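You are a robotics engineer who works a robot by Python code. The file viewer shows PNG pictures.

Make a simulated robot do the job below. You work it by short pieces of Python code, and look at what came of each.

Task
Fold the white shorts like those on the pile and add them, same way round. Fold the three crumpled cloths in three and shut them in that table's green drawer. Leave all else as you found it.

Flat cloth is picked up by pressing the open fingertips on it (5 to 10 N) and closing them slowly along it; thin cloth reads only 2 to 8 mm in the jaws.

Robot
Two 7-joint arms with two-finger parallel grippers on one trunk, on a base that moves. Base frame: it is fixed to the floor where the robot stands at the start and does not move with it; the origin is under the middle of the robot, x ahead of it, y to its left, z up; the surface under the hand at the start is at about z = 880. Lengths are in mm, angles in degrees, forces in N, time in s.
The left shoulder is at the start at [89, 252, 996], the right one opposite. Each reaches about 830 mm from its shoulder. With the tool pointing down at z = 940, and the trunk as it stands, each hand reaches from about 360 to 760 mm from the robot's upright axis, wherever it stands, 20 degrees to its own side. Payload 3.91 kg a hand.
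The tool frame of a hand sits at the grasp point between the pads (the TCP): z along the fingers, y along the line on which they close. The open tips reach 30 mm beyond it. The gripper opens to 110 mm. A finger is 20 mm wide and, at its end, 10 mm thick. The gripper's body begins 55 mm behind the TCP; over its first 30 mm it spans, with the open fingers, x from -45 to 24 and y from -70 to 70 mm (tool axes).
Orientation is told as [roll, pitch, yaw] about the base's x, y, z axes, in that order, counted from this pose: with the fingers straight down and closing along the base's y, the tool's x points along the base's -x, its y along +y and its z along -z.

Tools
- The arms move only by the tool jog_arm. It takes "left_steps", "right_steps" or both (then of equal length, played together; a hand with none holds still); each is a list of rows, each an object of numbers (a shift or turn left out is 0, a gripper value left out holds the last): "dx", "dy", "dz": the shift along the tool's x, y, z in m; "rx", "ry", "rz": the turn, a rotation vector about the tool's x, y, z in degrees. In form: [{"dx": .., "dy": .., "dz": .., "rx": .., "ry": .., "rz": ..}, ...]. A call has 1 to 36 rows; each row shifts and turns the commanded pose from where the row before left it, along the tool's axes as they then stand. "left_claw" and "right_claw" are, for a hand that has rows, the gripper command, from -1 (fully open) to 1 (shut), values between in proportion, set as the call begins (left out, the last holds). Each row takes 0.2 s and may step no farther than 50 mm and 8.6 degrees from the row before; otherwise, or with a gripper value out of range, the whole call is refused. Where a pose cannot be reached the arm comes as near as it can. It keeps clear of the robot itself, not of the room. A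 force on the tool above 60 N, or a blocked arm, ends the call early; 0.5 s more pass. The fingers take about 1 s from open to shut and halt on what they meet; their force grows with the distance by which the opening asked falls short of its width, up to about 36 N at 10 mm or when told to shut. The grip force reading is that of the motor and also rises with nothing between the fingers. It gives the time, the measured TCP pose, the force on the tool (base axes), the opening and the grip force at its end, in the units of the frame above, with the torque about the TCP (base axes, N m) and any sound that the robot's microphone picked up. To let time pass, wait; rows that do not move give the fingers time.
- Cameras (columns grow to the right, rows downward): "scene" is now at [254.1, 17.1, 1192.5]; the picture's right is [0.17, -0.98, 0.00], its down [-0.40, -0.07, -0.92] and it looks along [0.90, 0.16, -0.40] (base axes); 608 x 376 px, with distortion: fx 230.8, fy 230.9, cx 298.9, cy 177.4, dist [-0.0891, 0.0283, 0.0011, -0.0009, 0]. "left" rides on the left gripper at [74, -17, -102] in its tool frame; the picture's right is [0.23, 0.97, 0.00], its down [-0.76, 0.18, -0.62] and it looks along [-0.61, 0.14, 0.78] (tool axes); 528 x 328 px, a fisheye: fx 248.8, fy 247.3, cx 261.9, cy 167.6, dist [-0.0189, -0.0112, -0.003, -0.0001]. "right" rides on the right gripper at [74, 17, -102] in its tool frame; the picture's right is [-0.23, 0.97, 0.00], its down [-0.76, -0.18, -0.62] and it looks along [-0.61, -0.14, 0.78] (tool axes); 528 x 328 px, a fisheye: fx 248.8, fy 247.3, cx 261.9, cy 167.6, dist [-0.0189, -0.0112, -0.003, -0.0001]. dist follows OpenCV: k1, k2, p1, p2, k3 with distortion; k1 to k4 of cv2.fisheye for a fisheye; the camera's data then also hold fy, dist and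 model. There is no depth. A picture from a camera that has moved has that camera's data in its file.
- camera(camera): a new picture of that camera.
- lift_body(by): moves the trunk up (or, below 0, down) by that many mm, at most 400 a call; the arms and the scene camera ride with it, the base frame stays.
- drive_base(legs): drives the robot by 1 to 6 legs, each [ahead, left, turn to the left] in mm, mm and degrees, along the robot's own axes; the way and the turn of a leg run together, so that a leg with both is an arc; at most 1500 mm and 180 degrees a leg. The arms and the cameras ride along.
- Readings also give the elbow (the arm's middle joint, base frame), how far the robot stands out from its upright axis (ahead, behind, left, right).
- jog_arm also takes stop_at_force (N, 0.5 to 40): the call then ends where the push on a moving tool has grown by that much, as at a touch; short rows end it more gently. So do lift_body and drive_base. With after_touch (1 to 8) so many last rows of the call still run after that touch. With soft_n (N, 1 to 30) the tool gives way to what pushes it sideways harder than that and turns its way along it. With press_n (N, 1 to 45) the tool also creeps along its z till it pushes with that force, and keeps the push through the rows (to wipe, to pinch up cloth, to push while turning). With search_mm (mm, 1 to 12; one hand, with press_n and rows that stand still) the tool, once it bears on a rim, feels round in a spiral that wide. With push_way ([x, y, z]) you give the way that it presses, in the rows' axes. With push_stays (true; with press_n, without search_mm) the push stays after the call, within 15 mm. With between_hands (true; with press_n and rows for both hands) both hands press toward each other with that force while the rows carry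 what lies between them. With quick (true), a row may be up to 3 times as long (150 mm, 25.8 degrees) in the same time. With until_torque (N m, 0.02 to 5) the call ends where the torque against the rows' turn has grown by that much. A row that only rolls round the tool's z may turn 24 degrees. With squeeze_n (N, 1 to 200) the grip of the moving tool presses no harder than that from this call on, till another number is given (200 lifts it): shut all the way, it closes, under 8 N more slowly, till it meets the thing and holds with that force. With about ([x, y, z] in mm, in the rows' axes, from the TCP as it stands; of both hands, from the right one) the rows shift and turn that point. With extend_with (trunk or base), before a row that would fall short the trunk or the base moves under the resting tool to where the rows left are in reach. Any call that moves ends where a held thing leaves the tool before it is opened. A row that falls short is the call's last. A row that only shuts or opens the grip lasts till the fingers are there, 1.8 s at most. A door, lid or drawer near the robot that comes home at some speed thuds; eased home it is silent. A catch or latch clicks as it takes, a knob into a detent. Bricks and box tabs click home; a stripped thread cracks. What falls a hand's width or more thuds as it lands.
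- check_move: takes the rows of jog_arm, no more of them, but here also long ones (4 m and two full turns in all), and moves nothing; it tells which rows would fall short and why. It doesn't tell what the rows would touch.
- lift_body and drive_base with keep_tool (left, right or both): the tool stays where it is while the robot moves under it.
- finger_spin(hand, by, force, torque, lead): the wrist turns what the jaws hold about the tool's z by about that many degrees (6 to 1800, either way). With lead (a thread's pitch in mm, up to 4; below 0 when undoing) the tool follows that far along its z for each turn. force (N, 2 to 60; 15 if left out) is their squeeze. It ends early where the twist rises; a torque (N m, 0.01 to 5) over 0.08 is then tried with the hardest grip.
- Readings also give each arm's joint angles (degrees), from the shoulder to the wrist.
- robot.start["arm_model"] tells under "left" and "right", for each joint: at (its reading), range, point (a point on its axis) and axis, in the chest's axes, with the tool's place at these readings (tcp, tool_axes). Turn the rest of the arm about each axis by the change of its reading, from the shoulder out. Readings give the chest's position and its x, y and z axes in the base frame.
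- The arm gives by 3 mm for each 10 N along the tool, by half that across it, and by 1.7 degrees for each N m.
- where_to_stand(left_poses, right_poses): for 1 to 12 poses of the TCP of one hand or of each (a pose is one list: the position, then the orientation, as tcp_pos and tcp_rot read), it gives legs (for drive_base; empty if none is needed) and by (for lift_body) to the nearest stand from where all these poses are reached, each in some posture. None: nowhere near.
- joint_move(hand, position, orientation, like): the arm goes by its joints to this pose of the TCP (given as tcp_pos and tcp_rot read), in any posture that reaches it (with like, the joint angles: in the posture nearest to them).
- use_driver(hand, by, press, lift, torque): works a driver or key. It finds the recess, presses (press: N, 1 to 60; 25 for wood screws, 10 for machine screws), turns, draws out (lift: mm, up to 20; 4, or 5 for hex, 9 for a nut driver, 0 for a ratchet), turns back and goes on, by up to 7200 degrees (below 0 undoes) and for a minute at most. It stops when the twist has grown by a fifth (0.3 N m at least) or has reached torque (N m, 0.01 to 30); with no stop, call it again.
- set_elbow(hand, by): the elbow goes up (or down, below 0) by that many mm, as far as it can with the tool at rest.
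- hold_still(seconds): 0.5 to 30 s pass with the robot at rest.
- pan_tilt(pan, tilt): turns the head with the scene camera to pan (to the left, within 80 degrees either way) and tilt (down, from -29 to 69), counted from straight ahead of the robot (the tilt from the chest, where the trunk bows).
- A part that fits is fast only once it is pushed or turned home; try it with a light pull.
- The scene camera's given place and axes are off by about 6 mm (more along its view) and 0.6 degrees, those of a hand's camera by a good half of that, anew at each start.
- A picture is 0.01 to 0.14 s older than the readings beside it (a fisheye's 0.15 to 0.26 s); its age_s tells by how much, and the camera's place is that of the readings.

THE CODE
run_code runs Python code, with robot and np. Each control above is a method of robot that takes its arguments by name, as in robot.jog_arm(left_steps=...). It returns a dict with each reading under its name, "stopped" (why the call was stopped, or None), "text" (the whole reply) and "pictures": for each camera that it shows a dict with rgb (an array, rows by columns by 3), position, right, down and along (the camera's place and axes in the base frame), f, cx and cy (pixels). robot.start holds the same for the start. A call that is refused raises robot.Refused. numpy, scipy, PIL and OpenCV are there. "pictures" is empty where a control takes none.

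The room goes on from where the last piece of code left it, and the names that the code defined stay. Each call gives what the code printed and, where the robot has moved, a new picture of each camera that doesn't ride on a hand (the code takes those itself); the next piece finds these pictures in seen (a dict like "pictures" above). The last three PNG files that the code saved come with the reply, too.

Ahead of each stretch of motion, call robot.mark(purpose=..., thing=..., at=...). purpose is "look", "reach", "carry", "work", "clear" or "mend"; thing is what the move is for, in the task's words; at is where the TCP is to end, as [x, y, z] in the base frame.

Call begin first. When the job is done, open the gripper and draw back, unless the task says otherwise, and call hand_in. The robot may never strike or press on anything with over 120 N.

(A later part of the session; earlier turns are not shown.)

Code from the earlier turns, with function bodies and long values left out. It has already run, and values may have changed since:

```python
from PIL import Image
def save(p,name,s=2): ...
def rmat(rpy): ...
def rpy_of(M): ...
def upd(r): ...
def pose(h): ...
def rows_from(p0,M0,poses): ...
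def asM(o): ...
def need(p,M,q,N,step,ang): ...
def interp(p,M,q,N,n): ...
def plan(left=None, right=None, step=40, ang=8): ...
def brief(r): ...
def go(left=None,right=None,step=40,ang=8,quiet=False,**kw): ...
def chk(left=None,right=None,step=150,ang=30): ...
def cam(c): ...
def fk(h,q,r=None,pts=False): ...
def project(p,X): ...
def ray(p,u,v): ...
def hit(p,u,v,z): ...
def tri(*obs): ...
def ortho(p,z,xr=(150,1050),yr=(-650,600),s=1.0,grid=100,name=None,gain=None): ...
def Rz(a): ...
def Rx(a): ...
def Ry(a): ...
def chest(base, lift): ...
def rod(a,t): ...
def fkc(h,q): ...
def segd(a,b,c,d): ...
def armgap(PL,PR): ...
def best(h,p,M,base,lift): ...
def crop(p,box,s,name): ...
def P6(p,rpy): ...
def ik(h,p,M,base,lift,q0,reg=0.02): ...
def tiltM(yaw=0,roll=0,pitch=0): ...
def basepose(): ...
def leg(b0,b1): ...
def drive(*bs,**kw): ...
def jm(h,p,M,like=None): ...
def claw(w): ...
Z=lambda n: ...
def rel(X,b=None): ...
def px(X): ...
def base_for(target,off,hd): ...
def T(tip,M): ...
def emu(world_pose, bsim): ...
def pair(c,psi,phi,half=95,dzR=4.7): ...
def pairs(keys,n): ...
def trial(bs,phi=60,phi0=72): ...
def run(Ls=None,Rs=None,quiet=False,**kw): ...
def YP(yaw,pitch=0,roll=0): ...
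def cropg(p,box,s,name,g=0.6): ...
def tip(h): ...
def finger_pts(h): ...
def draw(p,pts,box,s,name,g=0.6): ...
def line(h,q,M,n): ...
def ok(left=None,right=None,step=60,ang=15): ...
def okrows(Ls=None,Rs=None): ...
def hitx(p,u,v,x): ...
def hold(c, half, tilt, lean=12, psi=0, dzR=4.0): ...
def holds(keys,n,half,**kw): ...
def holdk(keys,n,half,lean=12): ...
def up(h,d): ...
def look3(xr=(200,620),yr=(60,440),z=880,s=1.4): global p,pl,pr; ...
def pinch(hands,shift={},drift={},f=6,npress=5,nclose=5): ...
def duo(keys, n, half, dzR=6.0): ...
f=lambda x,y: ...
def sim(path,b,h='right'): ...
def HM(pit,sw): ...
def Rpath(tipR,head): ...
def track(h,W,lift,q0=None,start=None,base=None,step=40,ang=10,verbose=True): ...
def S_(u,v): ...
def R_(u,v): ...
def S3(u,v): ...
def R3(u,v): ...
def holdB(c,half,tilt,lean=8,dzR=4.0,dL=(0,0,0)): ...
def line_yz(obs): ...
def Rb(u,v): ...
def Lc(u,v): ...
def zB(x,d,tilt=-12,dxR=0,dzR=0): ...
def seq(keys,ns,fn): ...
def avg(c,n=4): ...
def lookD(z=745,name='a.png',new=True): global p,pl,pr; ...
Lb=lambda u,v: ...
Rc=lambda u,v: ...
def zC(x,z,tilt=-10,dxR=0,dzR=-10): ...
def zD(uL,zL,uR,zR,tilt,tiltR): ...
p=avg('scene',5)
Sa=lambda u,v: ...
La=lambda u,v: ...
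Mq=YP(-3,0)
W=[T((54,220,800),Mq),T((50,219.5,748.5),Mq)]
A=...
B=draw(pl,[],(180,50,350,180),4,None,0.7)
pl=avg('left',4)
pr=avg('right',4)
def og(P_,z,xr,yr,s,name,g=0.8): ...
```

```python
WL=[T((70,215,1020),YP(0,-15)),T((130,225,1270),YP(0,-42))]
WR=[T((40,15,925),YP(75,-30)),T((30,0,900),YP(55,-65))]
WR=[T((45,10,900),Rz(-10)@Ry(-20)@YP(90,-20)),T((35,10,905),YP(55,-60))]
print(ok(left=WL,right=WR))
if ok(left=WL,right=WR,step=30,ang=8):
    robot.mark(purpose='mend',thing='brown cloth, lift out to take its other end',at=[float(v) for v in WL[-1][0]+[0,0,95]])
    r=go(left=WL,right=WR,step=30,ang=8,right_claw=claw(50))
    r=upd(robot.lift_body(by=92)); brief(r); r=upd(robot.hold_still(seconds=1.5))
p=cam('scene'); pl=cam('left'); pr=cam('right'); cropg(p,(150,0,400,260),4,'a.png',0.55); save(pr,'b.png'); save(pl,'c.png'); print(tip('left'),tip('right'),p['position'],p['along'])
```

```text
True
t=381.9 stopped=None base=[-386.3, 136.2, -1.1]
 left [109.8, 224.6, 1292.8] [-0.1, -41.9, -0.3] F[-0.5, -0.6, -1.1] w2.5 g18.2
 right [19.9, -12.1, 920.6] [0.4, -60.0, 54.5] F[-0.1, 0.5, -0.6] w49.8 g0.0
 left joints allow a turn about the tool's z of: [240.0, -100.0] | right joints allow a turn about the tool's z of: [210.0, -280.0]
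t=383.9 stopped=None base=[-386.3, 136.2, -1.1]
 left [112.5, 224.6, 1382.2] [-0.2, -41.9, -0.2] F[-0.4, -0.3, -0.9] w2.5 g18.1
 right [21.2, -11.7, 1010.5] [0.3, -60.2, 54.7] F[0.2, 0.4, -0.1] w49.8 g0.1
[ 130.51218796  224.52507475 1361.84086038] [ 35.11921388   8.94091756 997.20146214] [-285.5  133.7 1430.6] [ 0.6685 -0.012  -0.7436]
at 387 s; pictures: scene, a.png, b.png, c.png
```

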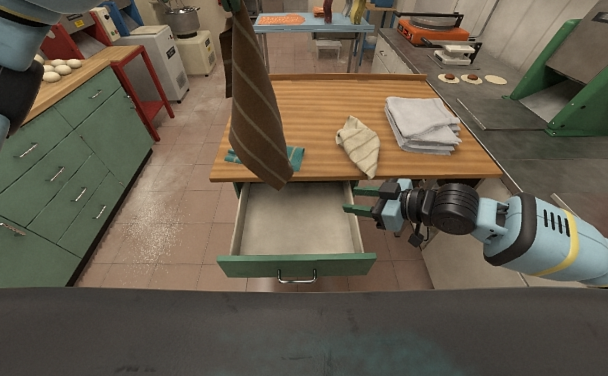

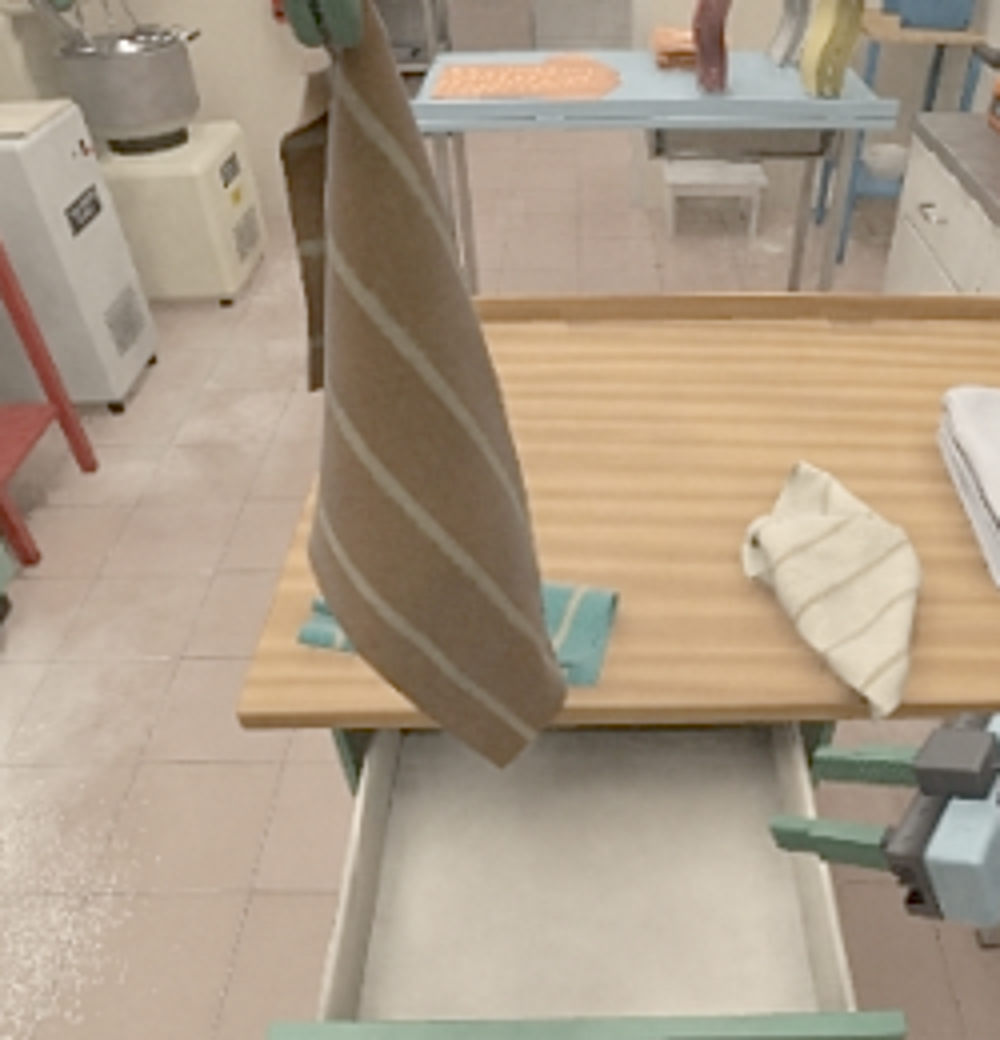

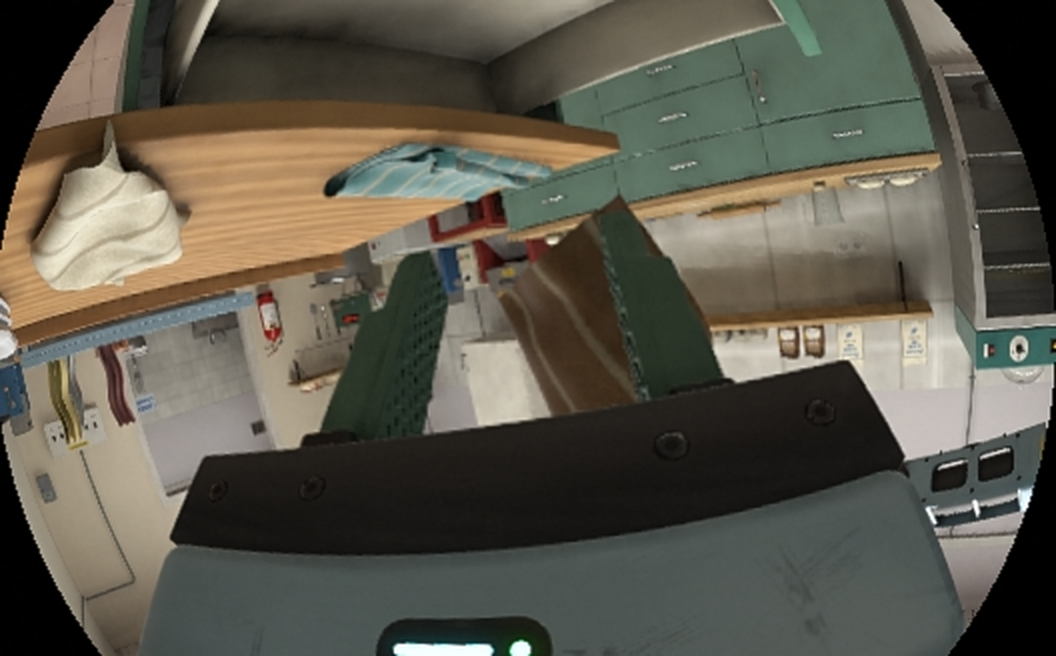

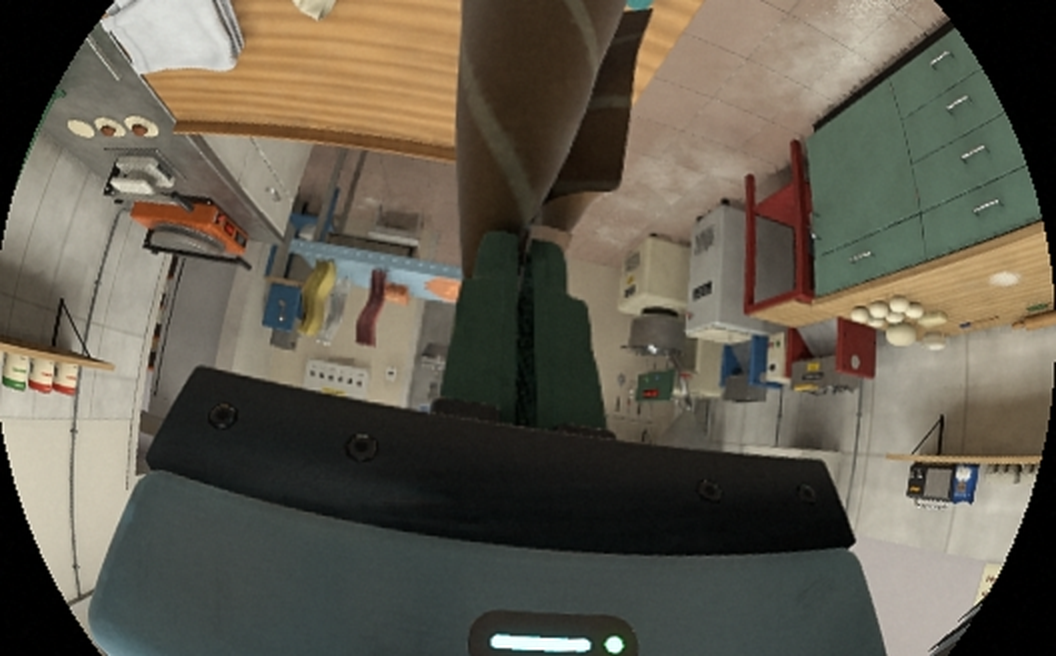

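```python
p=cam('scene'); pr=cam('right')
Image.fromarray(np.hstack([draw(p,[],(220,120,310,200),8,None,0.55),draw(pr,[],(240,85,368,213),5,None,0.55)])).save('a.png')
Sa=lambda u,v:(p,150+u/4-.5,v/4-.5); Rb=lambda u,v:(pr,u/2-.5,v/2-.5)
print('corner',tri(Sa(502,768),Rb(620,197)))
print('S5 end',tri(Sa(532,742),Rb(592,218)))
print('S4 end',tri(Sa(566,690),Rb(532,268)))
```

```text
corner (array([ 93.98163057, 187.4421519 , 961.8902551 ]), [np.float64(5.1), np.float64(5.1)])
S5 end (array([106.2808759 , 167.36833595, 973.00774505]), [np.float64(5.1), np.float64(5.1)])
S4 end (array([137.2300713 , 141.58785198, 994.60682912]), [np.float64(10.0), np.float64(10.0)])
at 390 s; pictures: a.png
```

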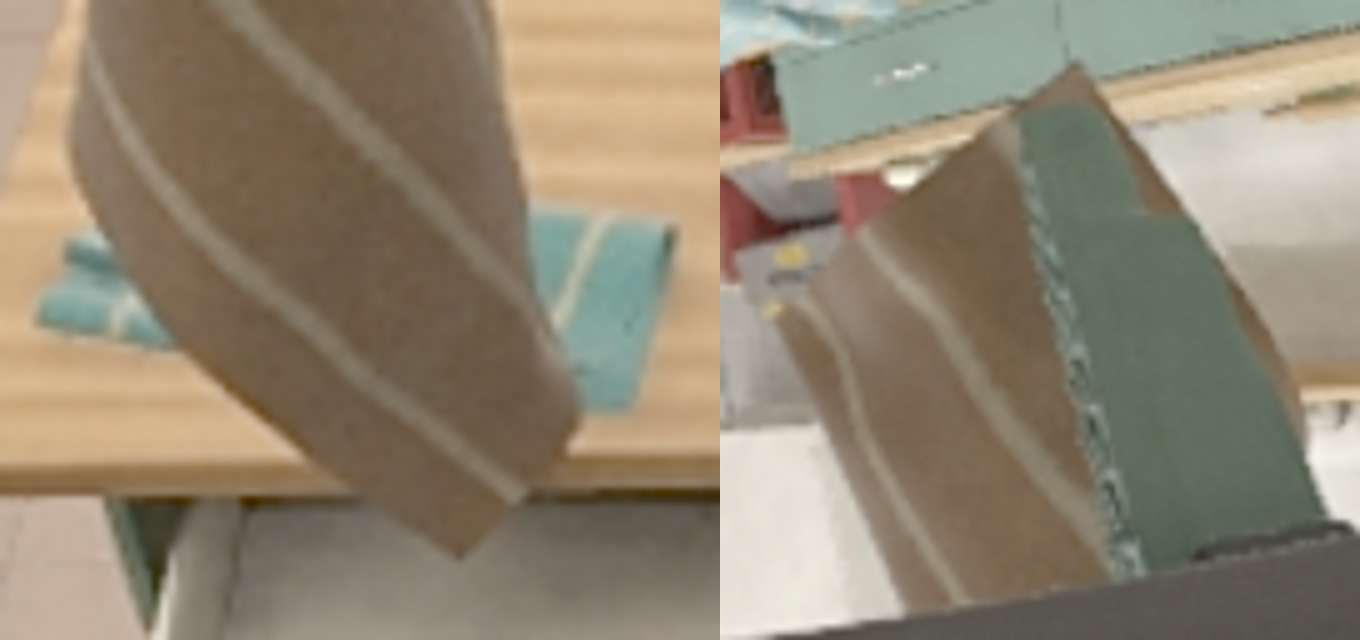

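```python
Mg=YP(108,-125); cg=np.array([94,187,962+108.])
WL=[T((130.5,224.5,1470),YP(0,-42))]
if not ok(left=WL): WL=[T((130.5,224.5,1470),YP(0,-50))]
WR=[T((70,70,1020),YP(80,-90)),T(cg-45*Mg[:,2],Mg)]
Lh,Rh=hold((120,137,1300),105,-35,8)
print(ok(left=WL,right=WR+[T(cg+22*Mg[:,2],Mg)]))
track('right',WR+[T(cg+22*Mg[:,2],Mg),T((120,100,1250),YP(70,-80)),T((140,110,1420),YP(40,-55))],252)
if ok(left=WL,right=WR,step=25,ang=7):
    robot.mark(purpose='reach',thing='brown cloth, lowest corner',at=[float(v) for v in WR[-1][0]])
    r=go(left=WL,right=WR,step=25,ang=7,right_claw=claw(50)); r=upd(robot.hold_still(seconds=1))
p=cam('scene'); pr=cam('right'); save(p,'a.png'); save(pr,'b.png'); print(r['right_joint angles'],r['right_elbow'])
```

```text
True
[  65.   40. 1020.] err 0.0 [ 29.  22. -16. 102. 106. -62. -70.] wrist [  32. -147. 1020.] elbow [-257. -234.  953.]
[ 113.  129. 1027.] err 0.0 [ 55.  -4. -20.  40. 134. -99. -98.] wrist [161. -20. 918.] elbow [-125.  -90. 1010.]
[  96.  181. 1065.] err 0.0 [ 51.  -5. -25.  53. 135. -88. -94.] wrist [144.  33. 956.] elbow [-142.  -77.  997.]
[ 110.   72. 1255.] err 0.0 [ 71.  35. -36. 113.  88. -50. -14.] wrist [  46. -104. 1288.] elbow [-113. -296. 1106.]
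[ 121.   94. 1437.] err 0.0 [127.  27. -64.  95.  84. -76.  33.] wrist [   2.   -6. 1546.] elbow [ -76. -250. 1373.]
t=391.4 stopped=None base=[-386.3, 136.2, -1.1]
 left [110.6, 223.8, 1492.9] [0.1, -41.9, -0.2] F[-0.4, -0.5, -1.2] w2.5 g19.0
 right [65.1, 41.1, 1019.6] [44.5, -89.8, 35.6] F[0.2, 0.6, -0.8] w49.8 g0.1
 left joints allow a turn about the tool's z of: [220.0, -120.0] | right joints allow a turn about the tool's z of: [280.0, -100.0]
[38.9, 37.8, -44.0, 94.6, 133.8, -44.6, -85.7] [-231.0, -307.1, 1026.9]
at 393 s; pictures: scene, a.png, b.png
```

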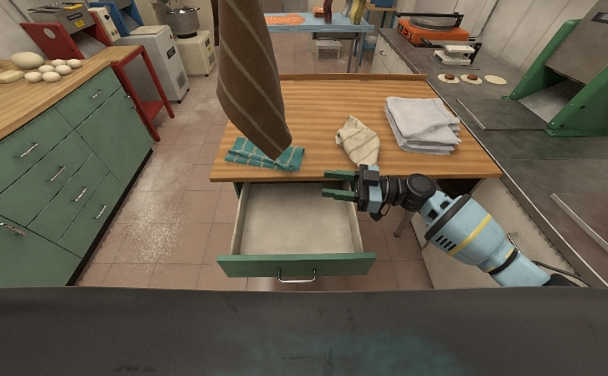

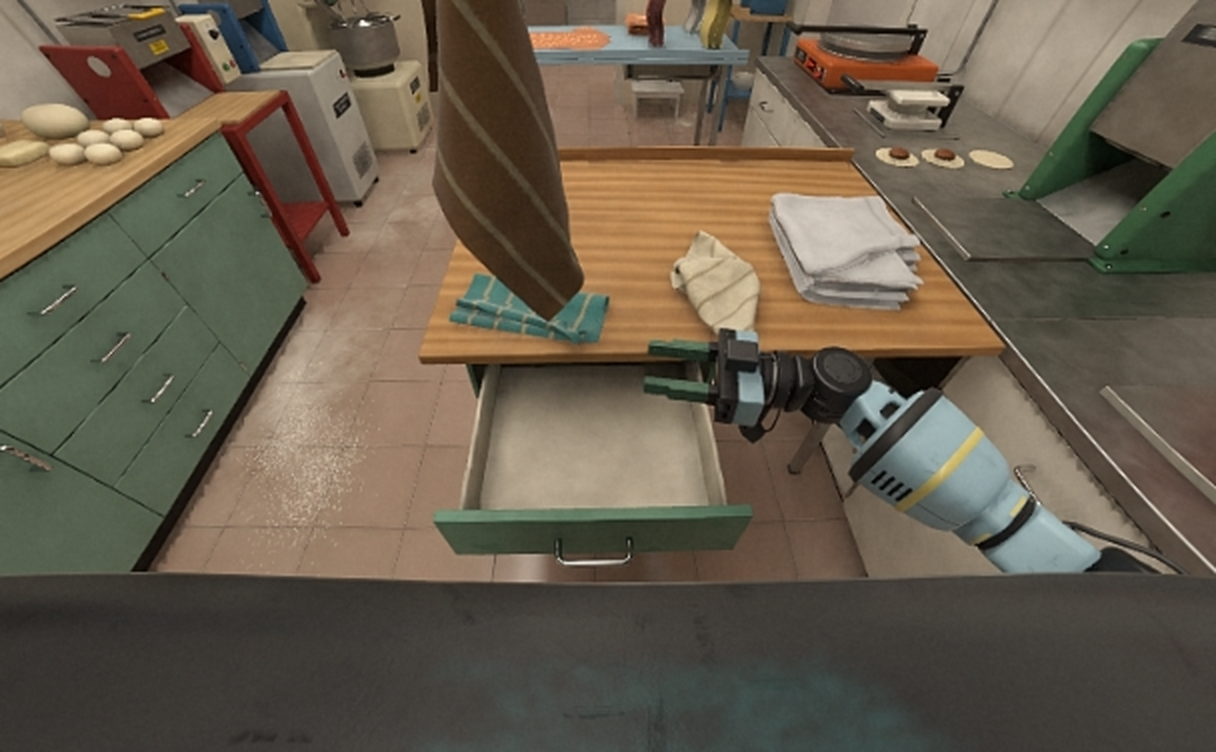

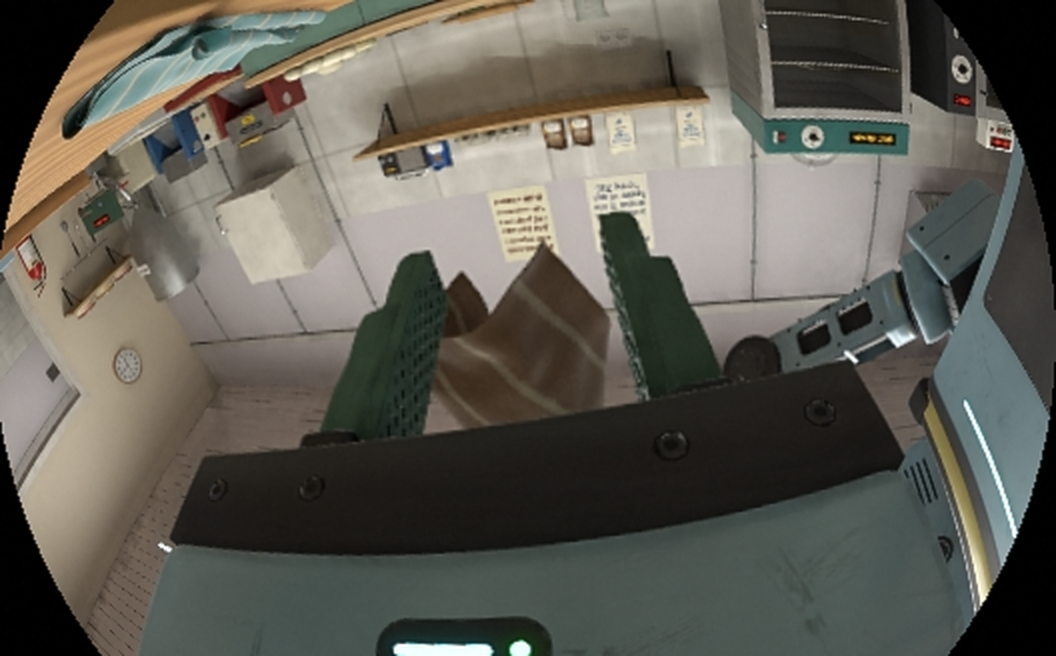

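```python
Sa=lambda u,v:(p,u/2-.5,v/2-.5); Rb=lambda u,v:(pr,u/2-.5,v/2-.5)
c0=tri(Sa(550,320),Rb(543,242)); print('corner',c0)
print('S5 end',tri(Sa(566,304),Rb(519,275)))
print('S4 end',tri(Sa(583,279),Rb(465,335)))
cg=c0[0]
for hdg,pit in ((108,-125),(100,-120),(100,-115)):
    Mg=YP(hdg,pit); W=[T(cg-40*Mg[:,2],Mg),T(cg+22*Mg[:,2],Mg)]
    print(hdg,pit,ok(right=W,step=25,ang=7))
```

```text
corner (array([  92.00588456,  181.84681531, 1072.06585049]), [np.float64(0.4), np.float64(0.4)])
S5 end (array([ 105.6998769 ,  164.28955935, 1082.28863576]), [np.float64(0.7), np.float64(0.7)])
S4 end (array([ 134.35981339,  142.05337299, 1098.95772149]), [np.float64(3.4), np.float64(3.4)])
108 -125 True
100 -120 True
100 -115 True
at 393 s; pictures: scene
```

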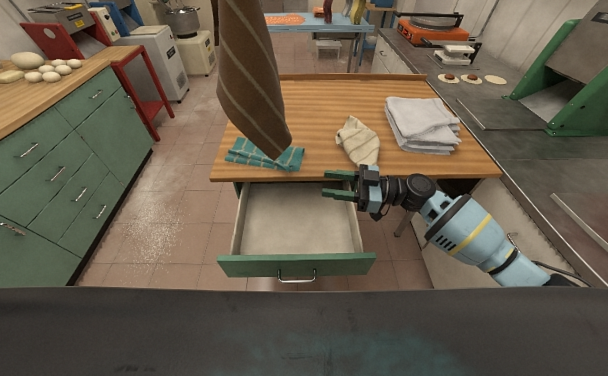

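```python
for hdg,pit in ((112,-133),(108,-130),(108,-125)):
    Mg=YP(hdg,pit); e=cg+21*Mg[:,2]-9*Mg[:,0]
    W=[T(e-60*Mg[:,2],Mg),T(e,Mg)]
    if ok(right=W,step=25,ang=7): break
print(hdg,pit,e)
r=go(right=W,step=22,ang=7)
p=cam('scene'); pr=cam('right'); A=np.hstack([draw(p,[],(230,110,330,200),7,None,0.55),draw(pr,[],(190,50,370,208),4,None,0.6)[:630]])
Image.fromarray(A).save('a.png'); print(r['right_joint angles'])
```

```text
CHECK: right hand would fall short: row 8 (row 8: the arm is stretched; short by 11.0 mm and 6.0 degrees; another posture of the arm reaches the last pose; with extend_with the robot looks for a place from which the rows are in reach)
108 -130 [  88.82243943  191.64445195 1092.45879028]
t=395.1 stopped=None base=[-386.3, 136.2, -1.1]
 left [110.1, 223.9, 1492.9] [0.0, -42.0, -0.2] F[-0.5, -0.6, -1.2] w2.5 g18.3
 right [94.4, 167.6, 1072.8] [180.0, -51.1, -73.0] F[0.0, 1.6, -0.3] w49.8 g0.0
 right joints allow a turn about the tool's z of: [270.0, -80.0]
[50.0, -6.0, -25.7, 41.9, 141.5, -92.1, -98.3]
at 396 s; pictures: scene, a.png
```

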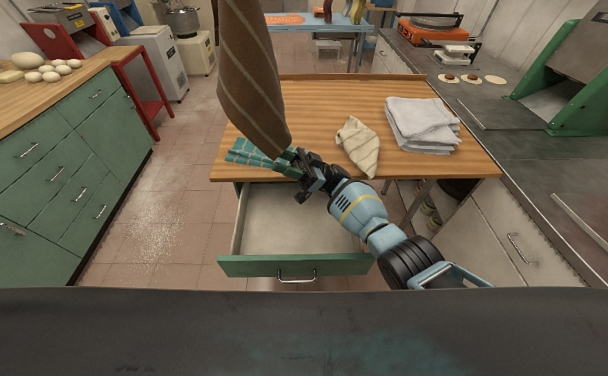

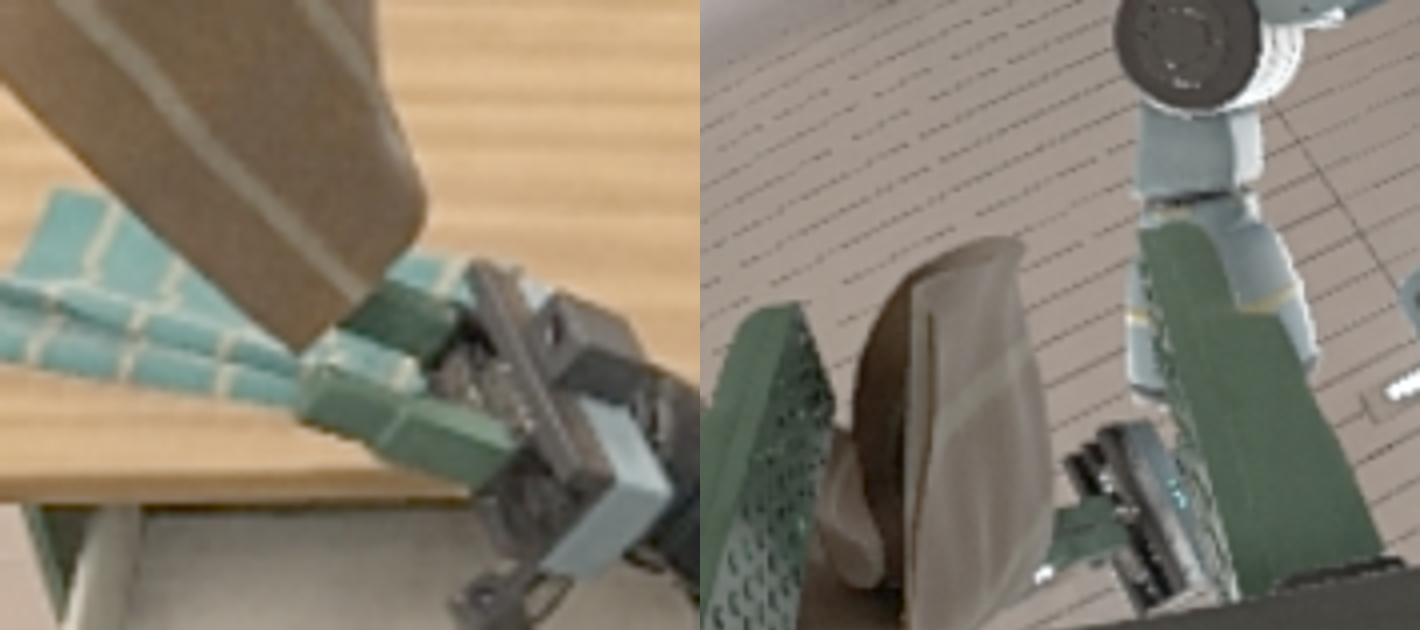

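```python
p=avg('scene',3); pr=avg('right',3)
q,M=pose('right'); t_=tip('right')
pts=[t_+s*25*M[:,1]+xx*M[:,0] for s in (1,-1) for xx in (10,-10)]
A=np.hstack([draw(p,pts+[cg],(250,130,320,200),10,None,0.55),draw(pr,pts+[cg],(210,80,330,220),5,None,0.6)])
Image.fromarray(A).save('a.png')
for uv in ((915,285),(932,312)):
    X=tri((p,230+300/7-.5,110+352/7-.5),(pr,190+(uv[0]-700)/4-.5,50+uv[1]/4-.5)); print(X, M.T@(X[0]-t_))
```

```text
(array([  95.04030491,  188.35538593, 1067.02718735]), [np.float64(1.1), np.float64(1.1)]) [ 16.83920139  -6.6806142  -18.32386656]
(array([  93.94372796,  186.65002172, 1069.51574118]), [np.float64(0.6), np.float64(0.6)]) [ 14.07971921  -5.1333522  -17.78083186]
at 396 s; pictures: a.png
```

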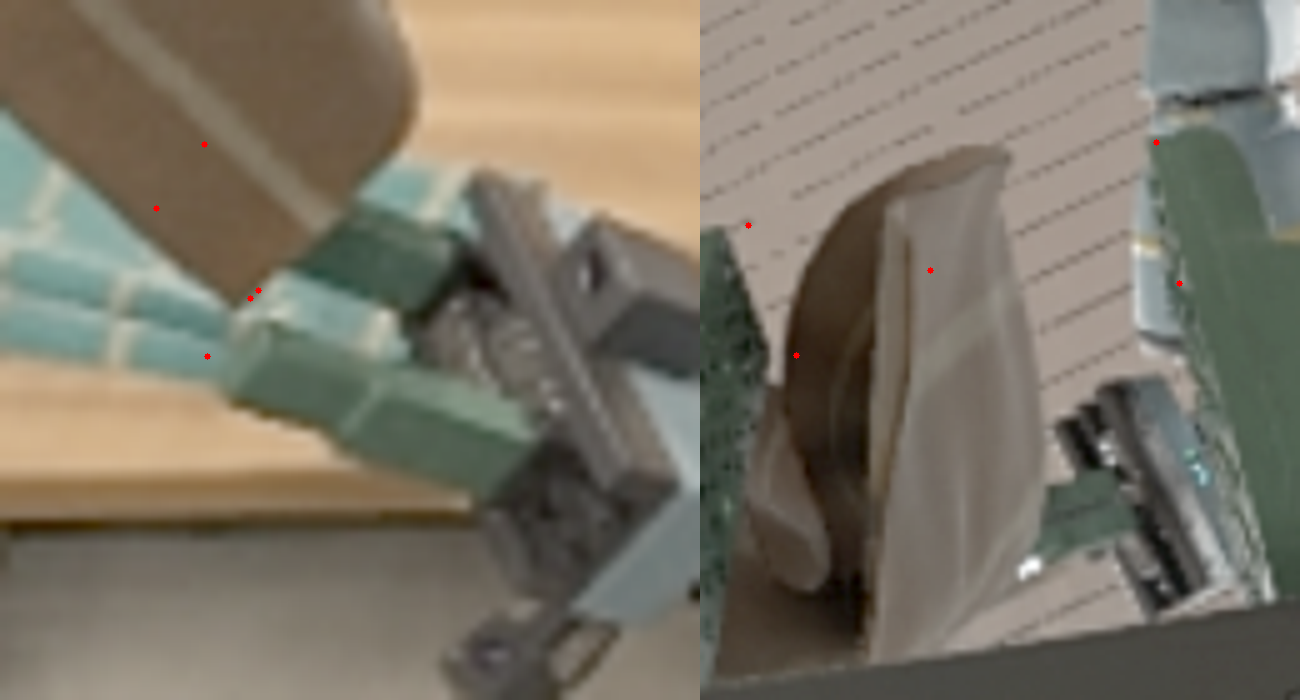

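```python
r=go(right=[(q+13*M[:,2]-3*M[:,1]-1*M[:,0],M)],step=10,quiet=True)
r=upd(robot.jog_arm(right_steps=Z(1),right_claw=1,squeeze_n=20)); brief(r)
p=cam('scene'); pr=cam('right'); A=np.hstack([draw(p,[],(240,120,310,190),10,None,0.55),draw(pr,[],(210,80,330,220),5,None,0.6)]); Image.fromarray(A).save('a.png')
```

```text
t=400.0 stopped=None base=[-386.3, 136.2, -1.1]
 left [110.4, 223.9, 1492.8] [0.1, -42.0, -0.2] F[-0.5, -0.6, -1.0] w2.5 g18.0
 right [95.1, 178.0, 1082.1] [-179.9, -51.1, -73.1] F[0.0, 1.1, -0.4] w2.1 g22.0
 right joints allow a turn about the tool's z of: [270.0, -80.0]
at 400 s; pictures: scene, a.png
```

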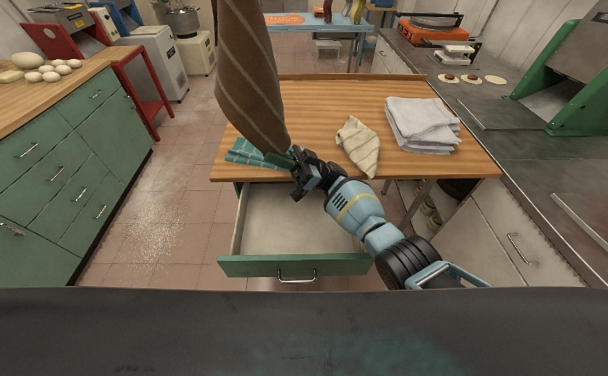

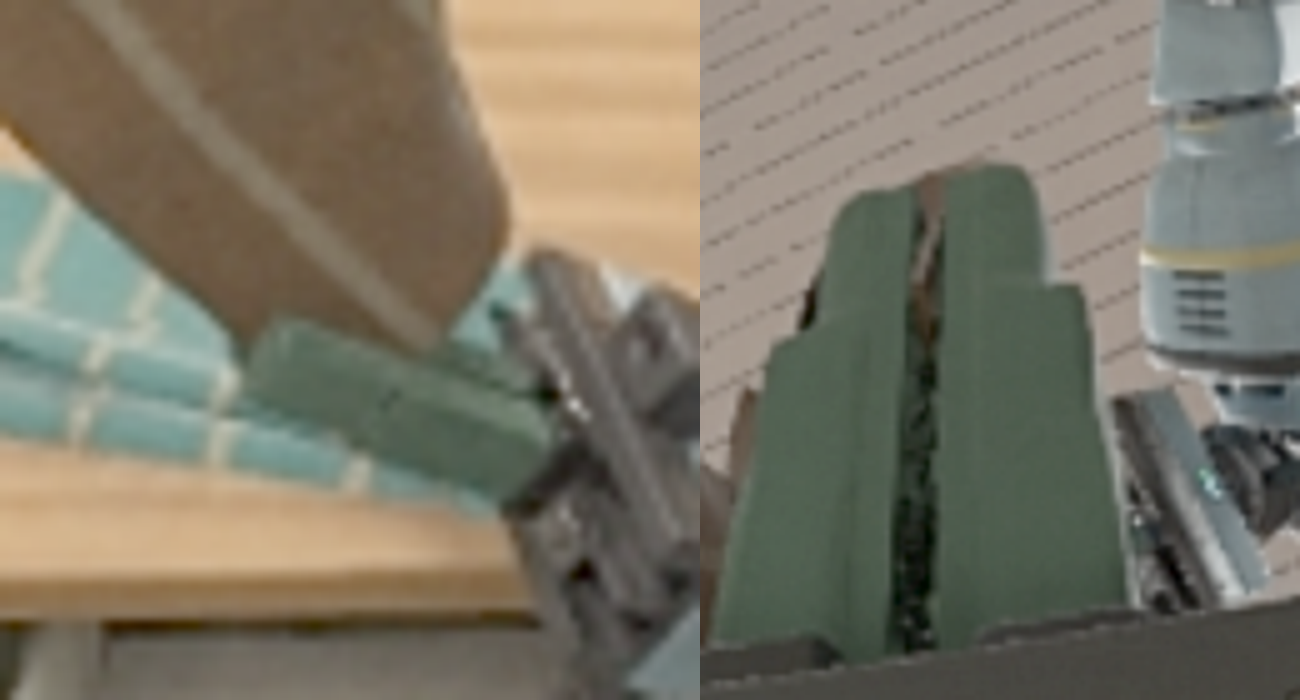

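```python
WR=[T((105,110,1210),YP(88,-90)),T((125,70,1330),YP(75,-62)),T((130,70,1410),YP(70,-50))]
WL=[T((128,320,1410),YP(-15,-48)),T((118,360,1290),YP(-35,-62)),T((105,330,1170),YP(-50,-75))]
if ok(left=WL,right=WR,step=30,ang=8):
    robot.mark(purpose='mend',thing='brown cloth, change ends',at=[float(v) for v in WR[-1][0]])
    r=go(left=WL,right=WR,step=30,ang=8)
    p=cam('scene'); save(p,'c.png')
    r=upd(robot.jog_arm(left_steps=Z(2),left_claw=claw(50))); r=upd(robot.hold_still(seconds=2)); brief(r)
p=cam('scene'); pl=cam('left'); pr=cam('right'); cropg(p,(190,0,440,260),4,'a.png',0.55); save(pl,'b.png')
```

```text
t=404.2 stopped=None base=[-386.3, 136.2, -1.1]
 left [85.8, 352.8, 1177.7] [0.5, -75.0, -50.1] F[-0.9, -0.4, -0.5] w2.5 g18.6
 right [122.8, 46.6, 1428.1] [0.3, -50.0, 69.8] F[0.1, 0.6, -0.7] w2.1 g21.9
 left joints allow a turn about the tool's z of: [160.0, -180.0] | right joints allow a turn about the tool's z of: [190.0, -160.0]
t=408.9 stopped=None base=[-386.3, 136.2, -1.1]
 left [85.7, 353.3, 1177.9] [0.4, -74.9, -49.9] F[-0.9, -0.3, -0.4] w49.8 g0.0
 right [122.8, 47.3, 1428.1] [0.2, -50.1, 69.8] F[0.1, 0.4, -0.7] w2.1 g21.7
at 411 s; pictures: scene, c.png, a.png, b.png
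```

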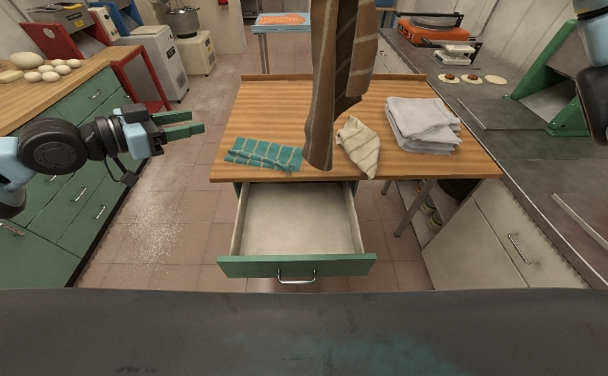

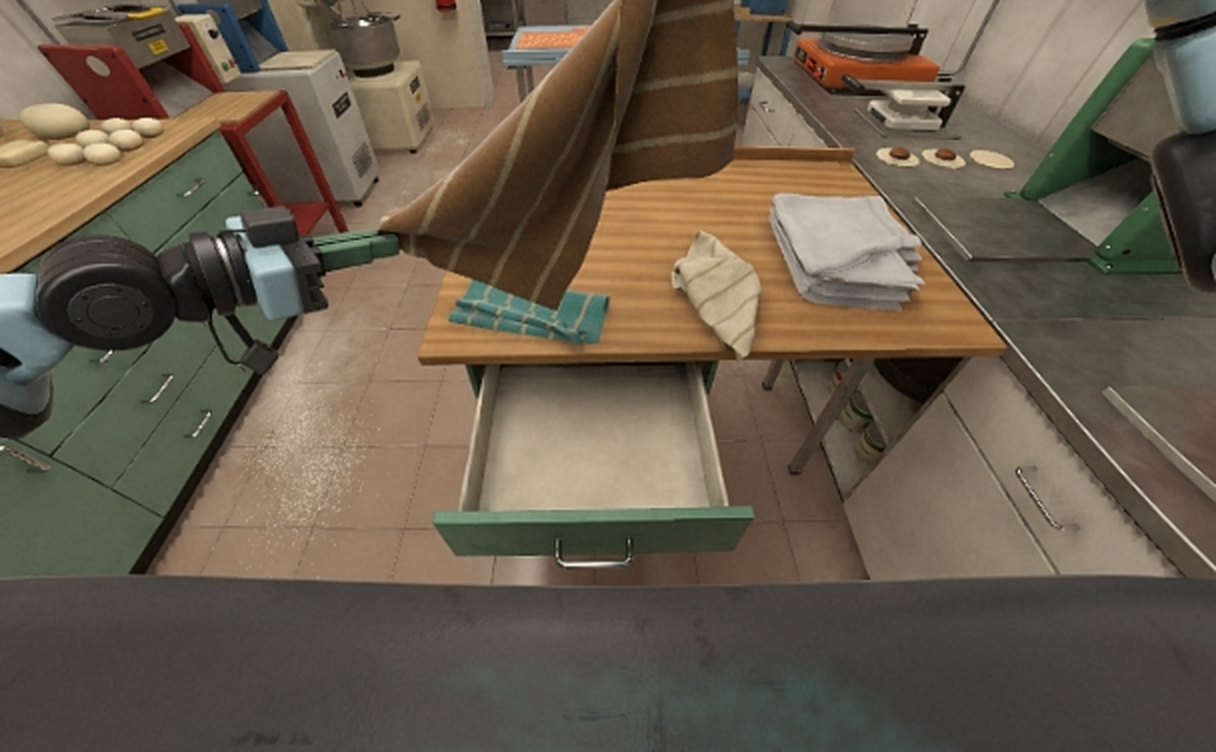

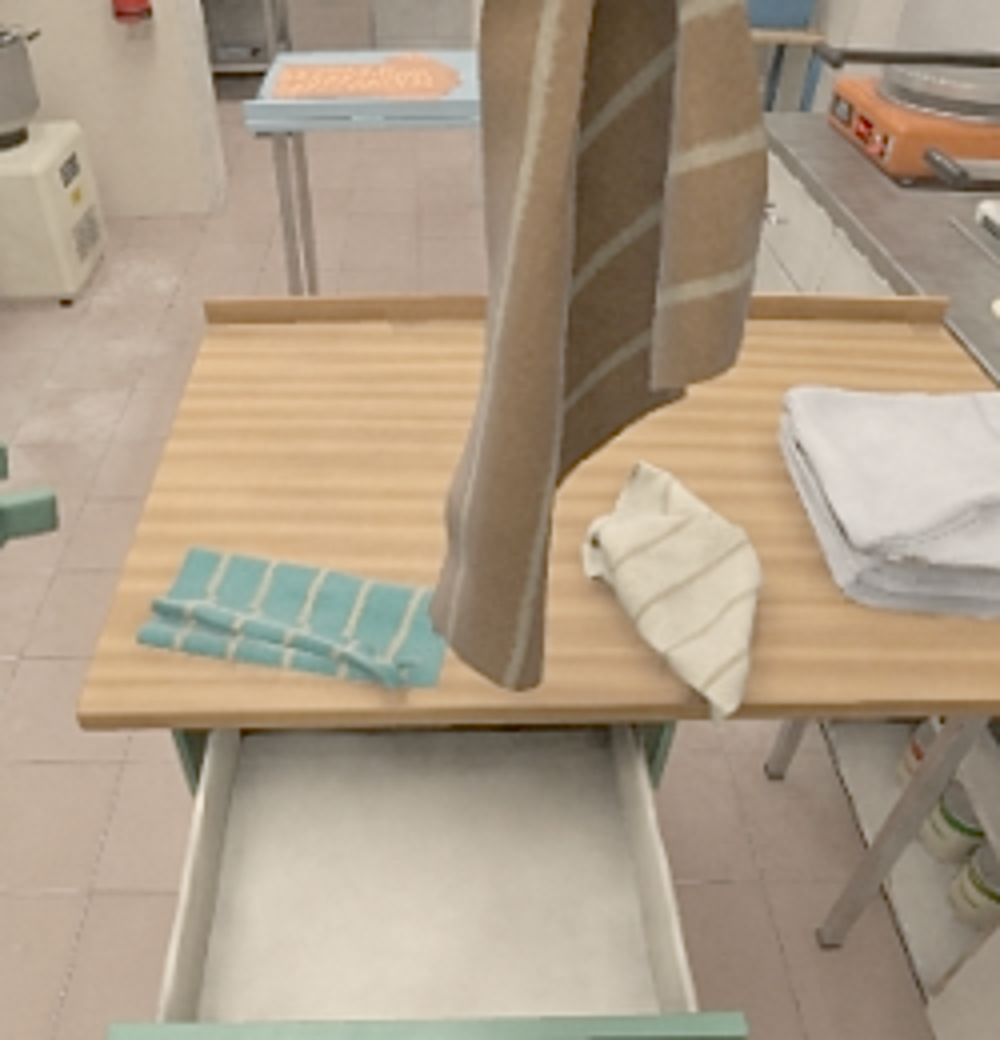

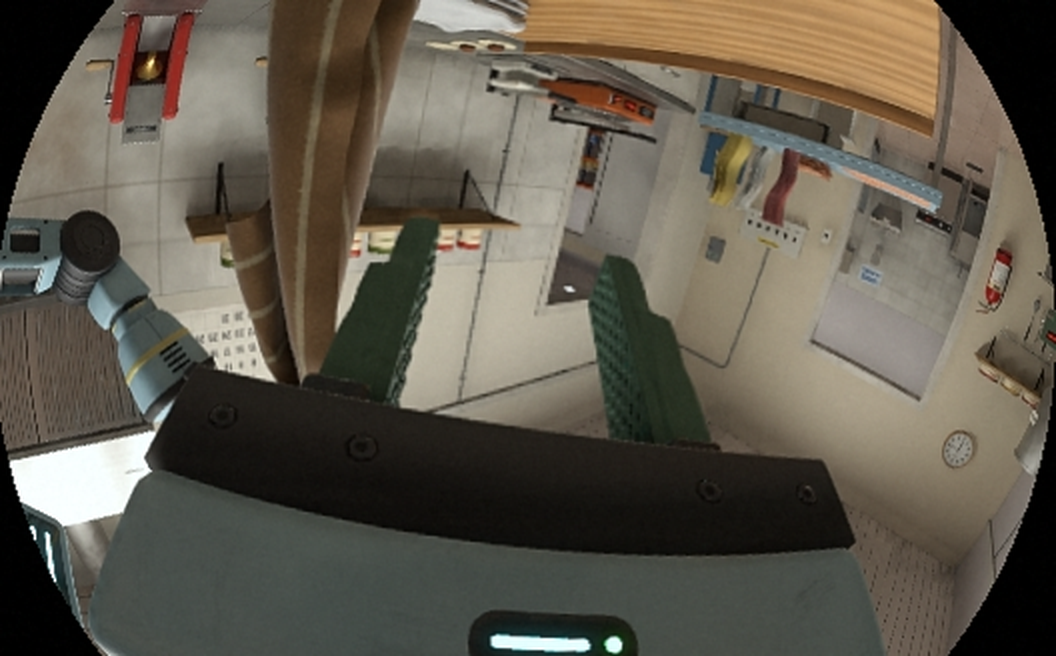

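```python
p=cam('scene'); pl=cam('left')
Image.fromarray(np.hstack([draw(p,[],(290,0,400,130),7,None,0.55),draw(pl,[],(90,20,220,202),5,None,0.55)])).save('a.png')
Sa=lambda u,v:(p,190+u/4-.5,v/4-.5); Lb=lambda u,v:(pl,u/2-.5,v/2-.5)
print('corner',tri(Sa(652,390),Lb(225,222)))
print('S1 at edge',tri(Sa(660,298),Lb(237,267)))
print('S2 at edge',tri(Sa(670,163),Lb(252,322)))
print(tip('right'),tip('left'),pl['position'])
```

```text
corner (array([  75.01363914,   34.96707647, 1231.50427675]), [np.float64(1.9), np.float64(1.9)])
S1 at edge (array([  86.02527755,   35.9942616 , 1268.62859061]), [np.float64(0.3), np.float64(0.3)])
S2 at edge (array([  99.08015052,   38.17419118, 1317.67995233]), [np.float64(1.2), np.float64(1.2)])
[ 130.64869538   68.93540215 1408.85662829] [ 104.51626088  331.28012343 1170.08505519] [  -2.8  431.6 1133.1]
at 414 s; pictures: a.png
```

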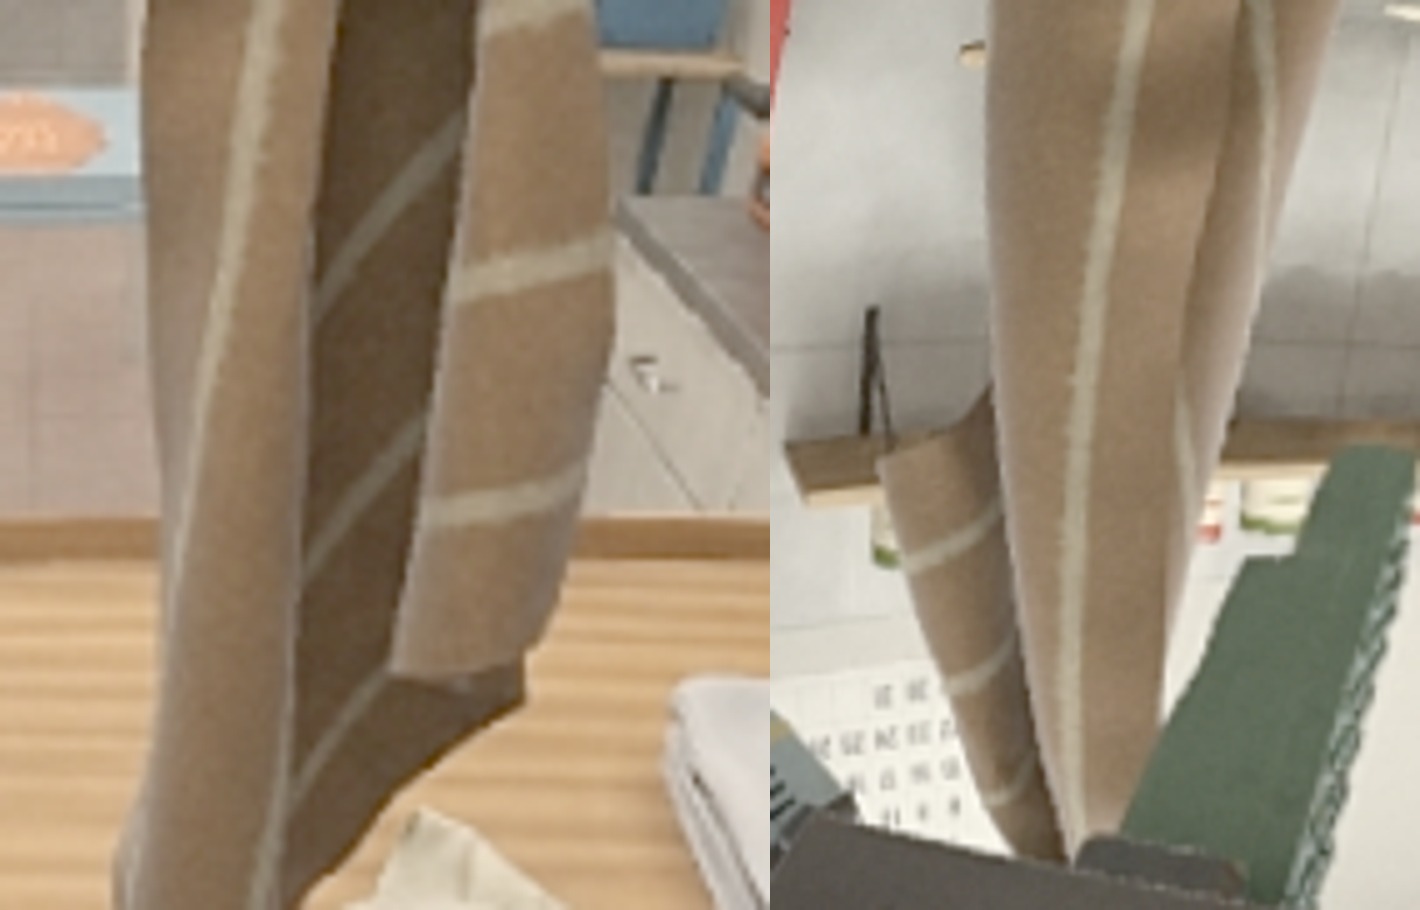

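```python
pr=avg('right',3); cropg(pr,(150,0,390,220),5,'a.png',0.55); print(pr['position'],pr['right'],pr['down'],pr['along'])
```

```text
[  64.1  -64.7 1436.5] [-0.8643  0.4713  0.1753] [ 0.1714 -0.0515  0.9839] [ 0.4728  0.8804 -0.0363]
at 414 s; pictures: a.png
```

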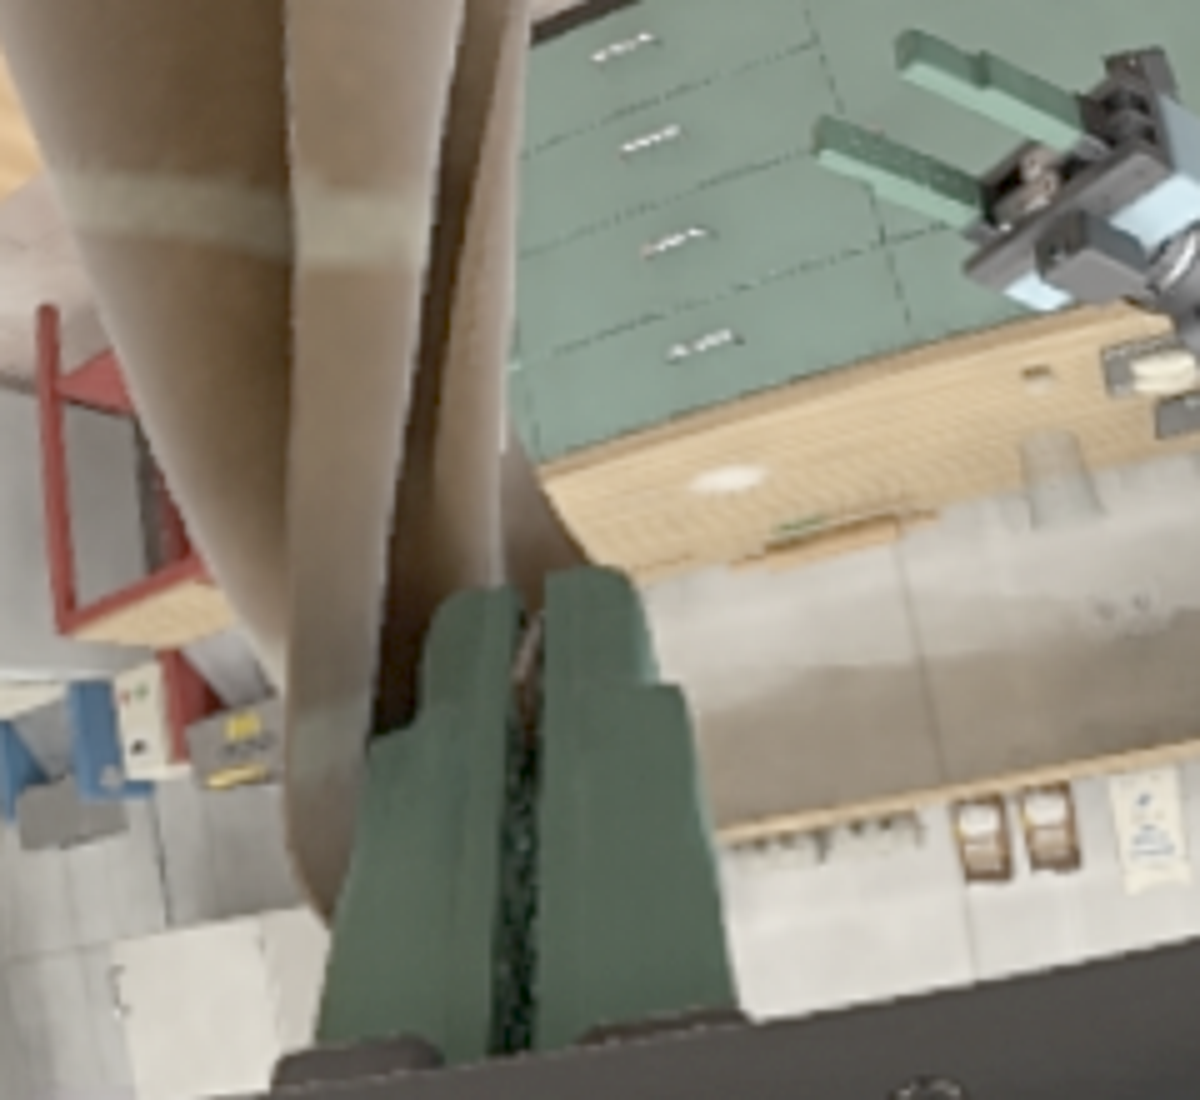

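```python
WR=[T((125,70,1375),YP(85,-22)),T((125,70,1345),YP(105,5)),T((130,70,1345),YP(140,30)),T((135,70,1360),YP(180,45))]
good=ok(right=WR,step=30,ang=8); track('right',WR,252)
if good:
    robot.mark(purpose='work',thing='brown cloth, unwind it so its loose corner faces the left hand',at=[float(v) for v in WR[-1][0]])
    r=go(right=WR,step=30,ang=6); r=upd(robot.hold_still(seconds=2))
    p=cam('scene'); pl=cam('left'); pr=cam('right'); cropg(p,(190,0,440,260),4,'a.png',0.55); save(pl,'b.png'); cropg(pr,(150,0,390,220),4,'c.png',0.55)
```

```text
[ 124.   59. 1403.] err 0.0 [ 136.   17.  -80.   59.  120. -102.  -32.] wrist [ 118.  -12. 1579.] elbow [ -76. -190. 1418.]
[ 124.   73. 1375.] err 0.0 [ 143.    3.  -98.   50.  119. -112.  -58.] wrist [ 120.   89. 1564.] elbow [ -87. -109. 1449.]
[ 119.   80. 1371.] err 0.0 [ 148.    5. -100.   71.  102. -104.  -82.] wrist [  46.  141. 1536.] elbow [-105. -121. 1471.]
[ 114.   70. 1381.] err 0.0 [ 141.   22.  -86.   98.   81.  -91. -106.] wrist [ -21.   70. 1516.] elbow [ -98. -218. 1436.]
t=420.4 stopped=None base=[-386.3, 136.2, -1.1]
 left [85.3, 352.9, 1178.0] [0.5, -74.9, -49.9] F[-0.8, -0.2, -0.6] w49.8 g0.1
 right [113.2, 70.1, 1382.5] [0.1, 44.8, -179.5] F[0.0, 0.3, -0.8] w2.1 g22.0
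 right joints allow a turn about the tool's z of: [280.0, -60.0]
at 424 s; pictures: scene, a.png, b.png, c.png
```

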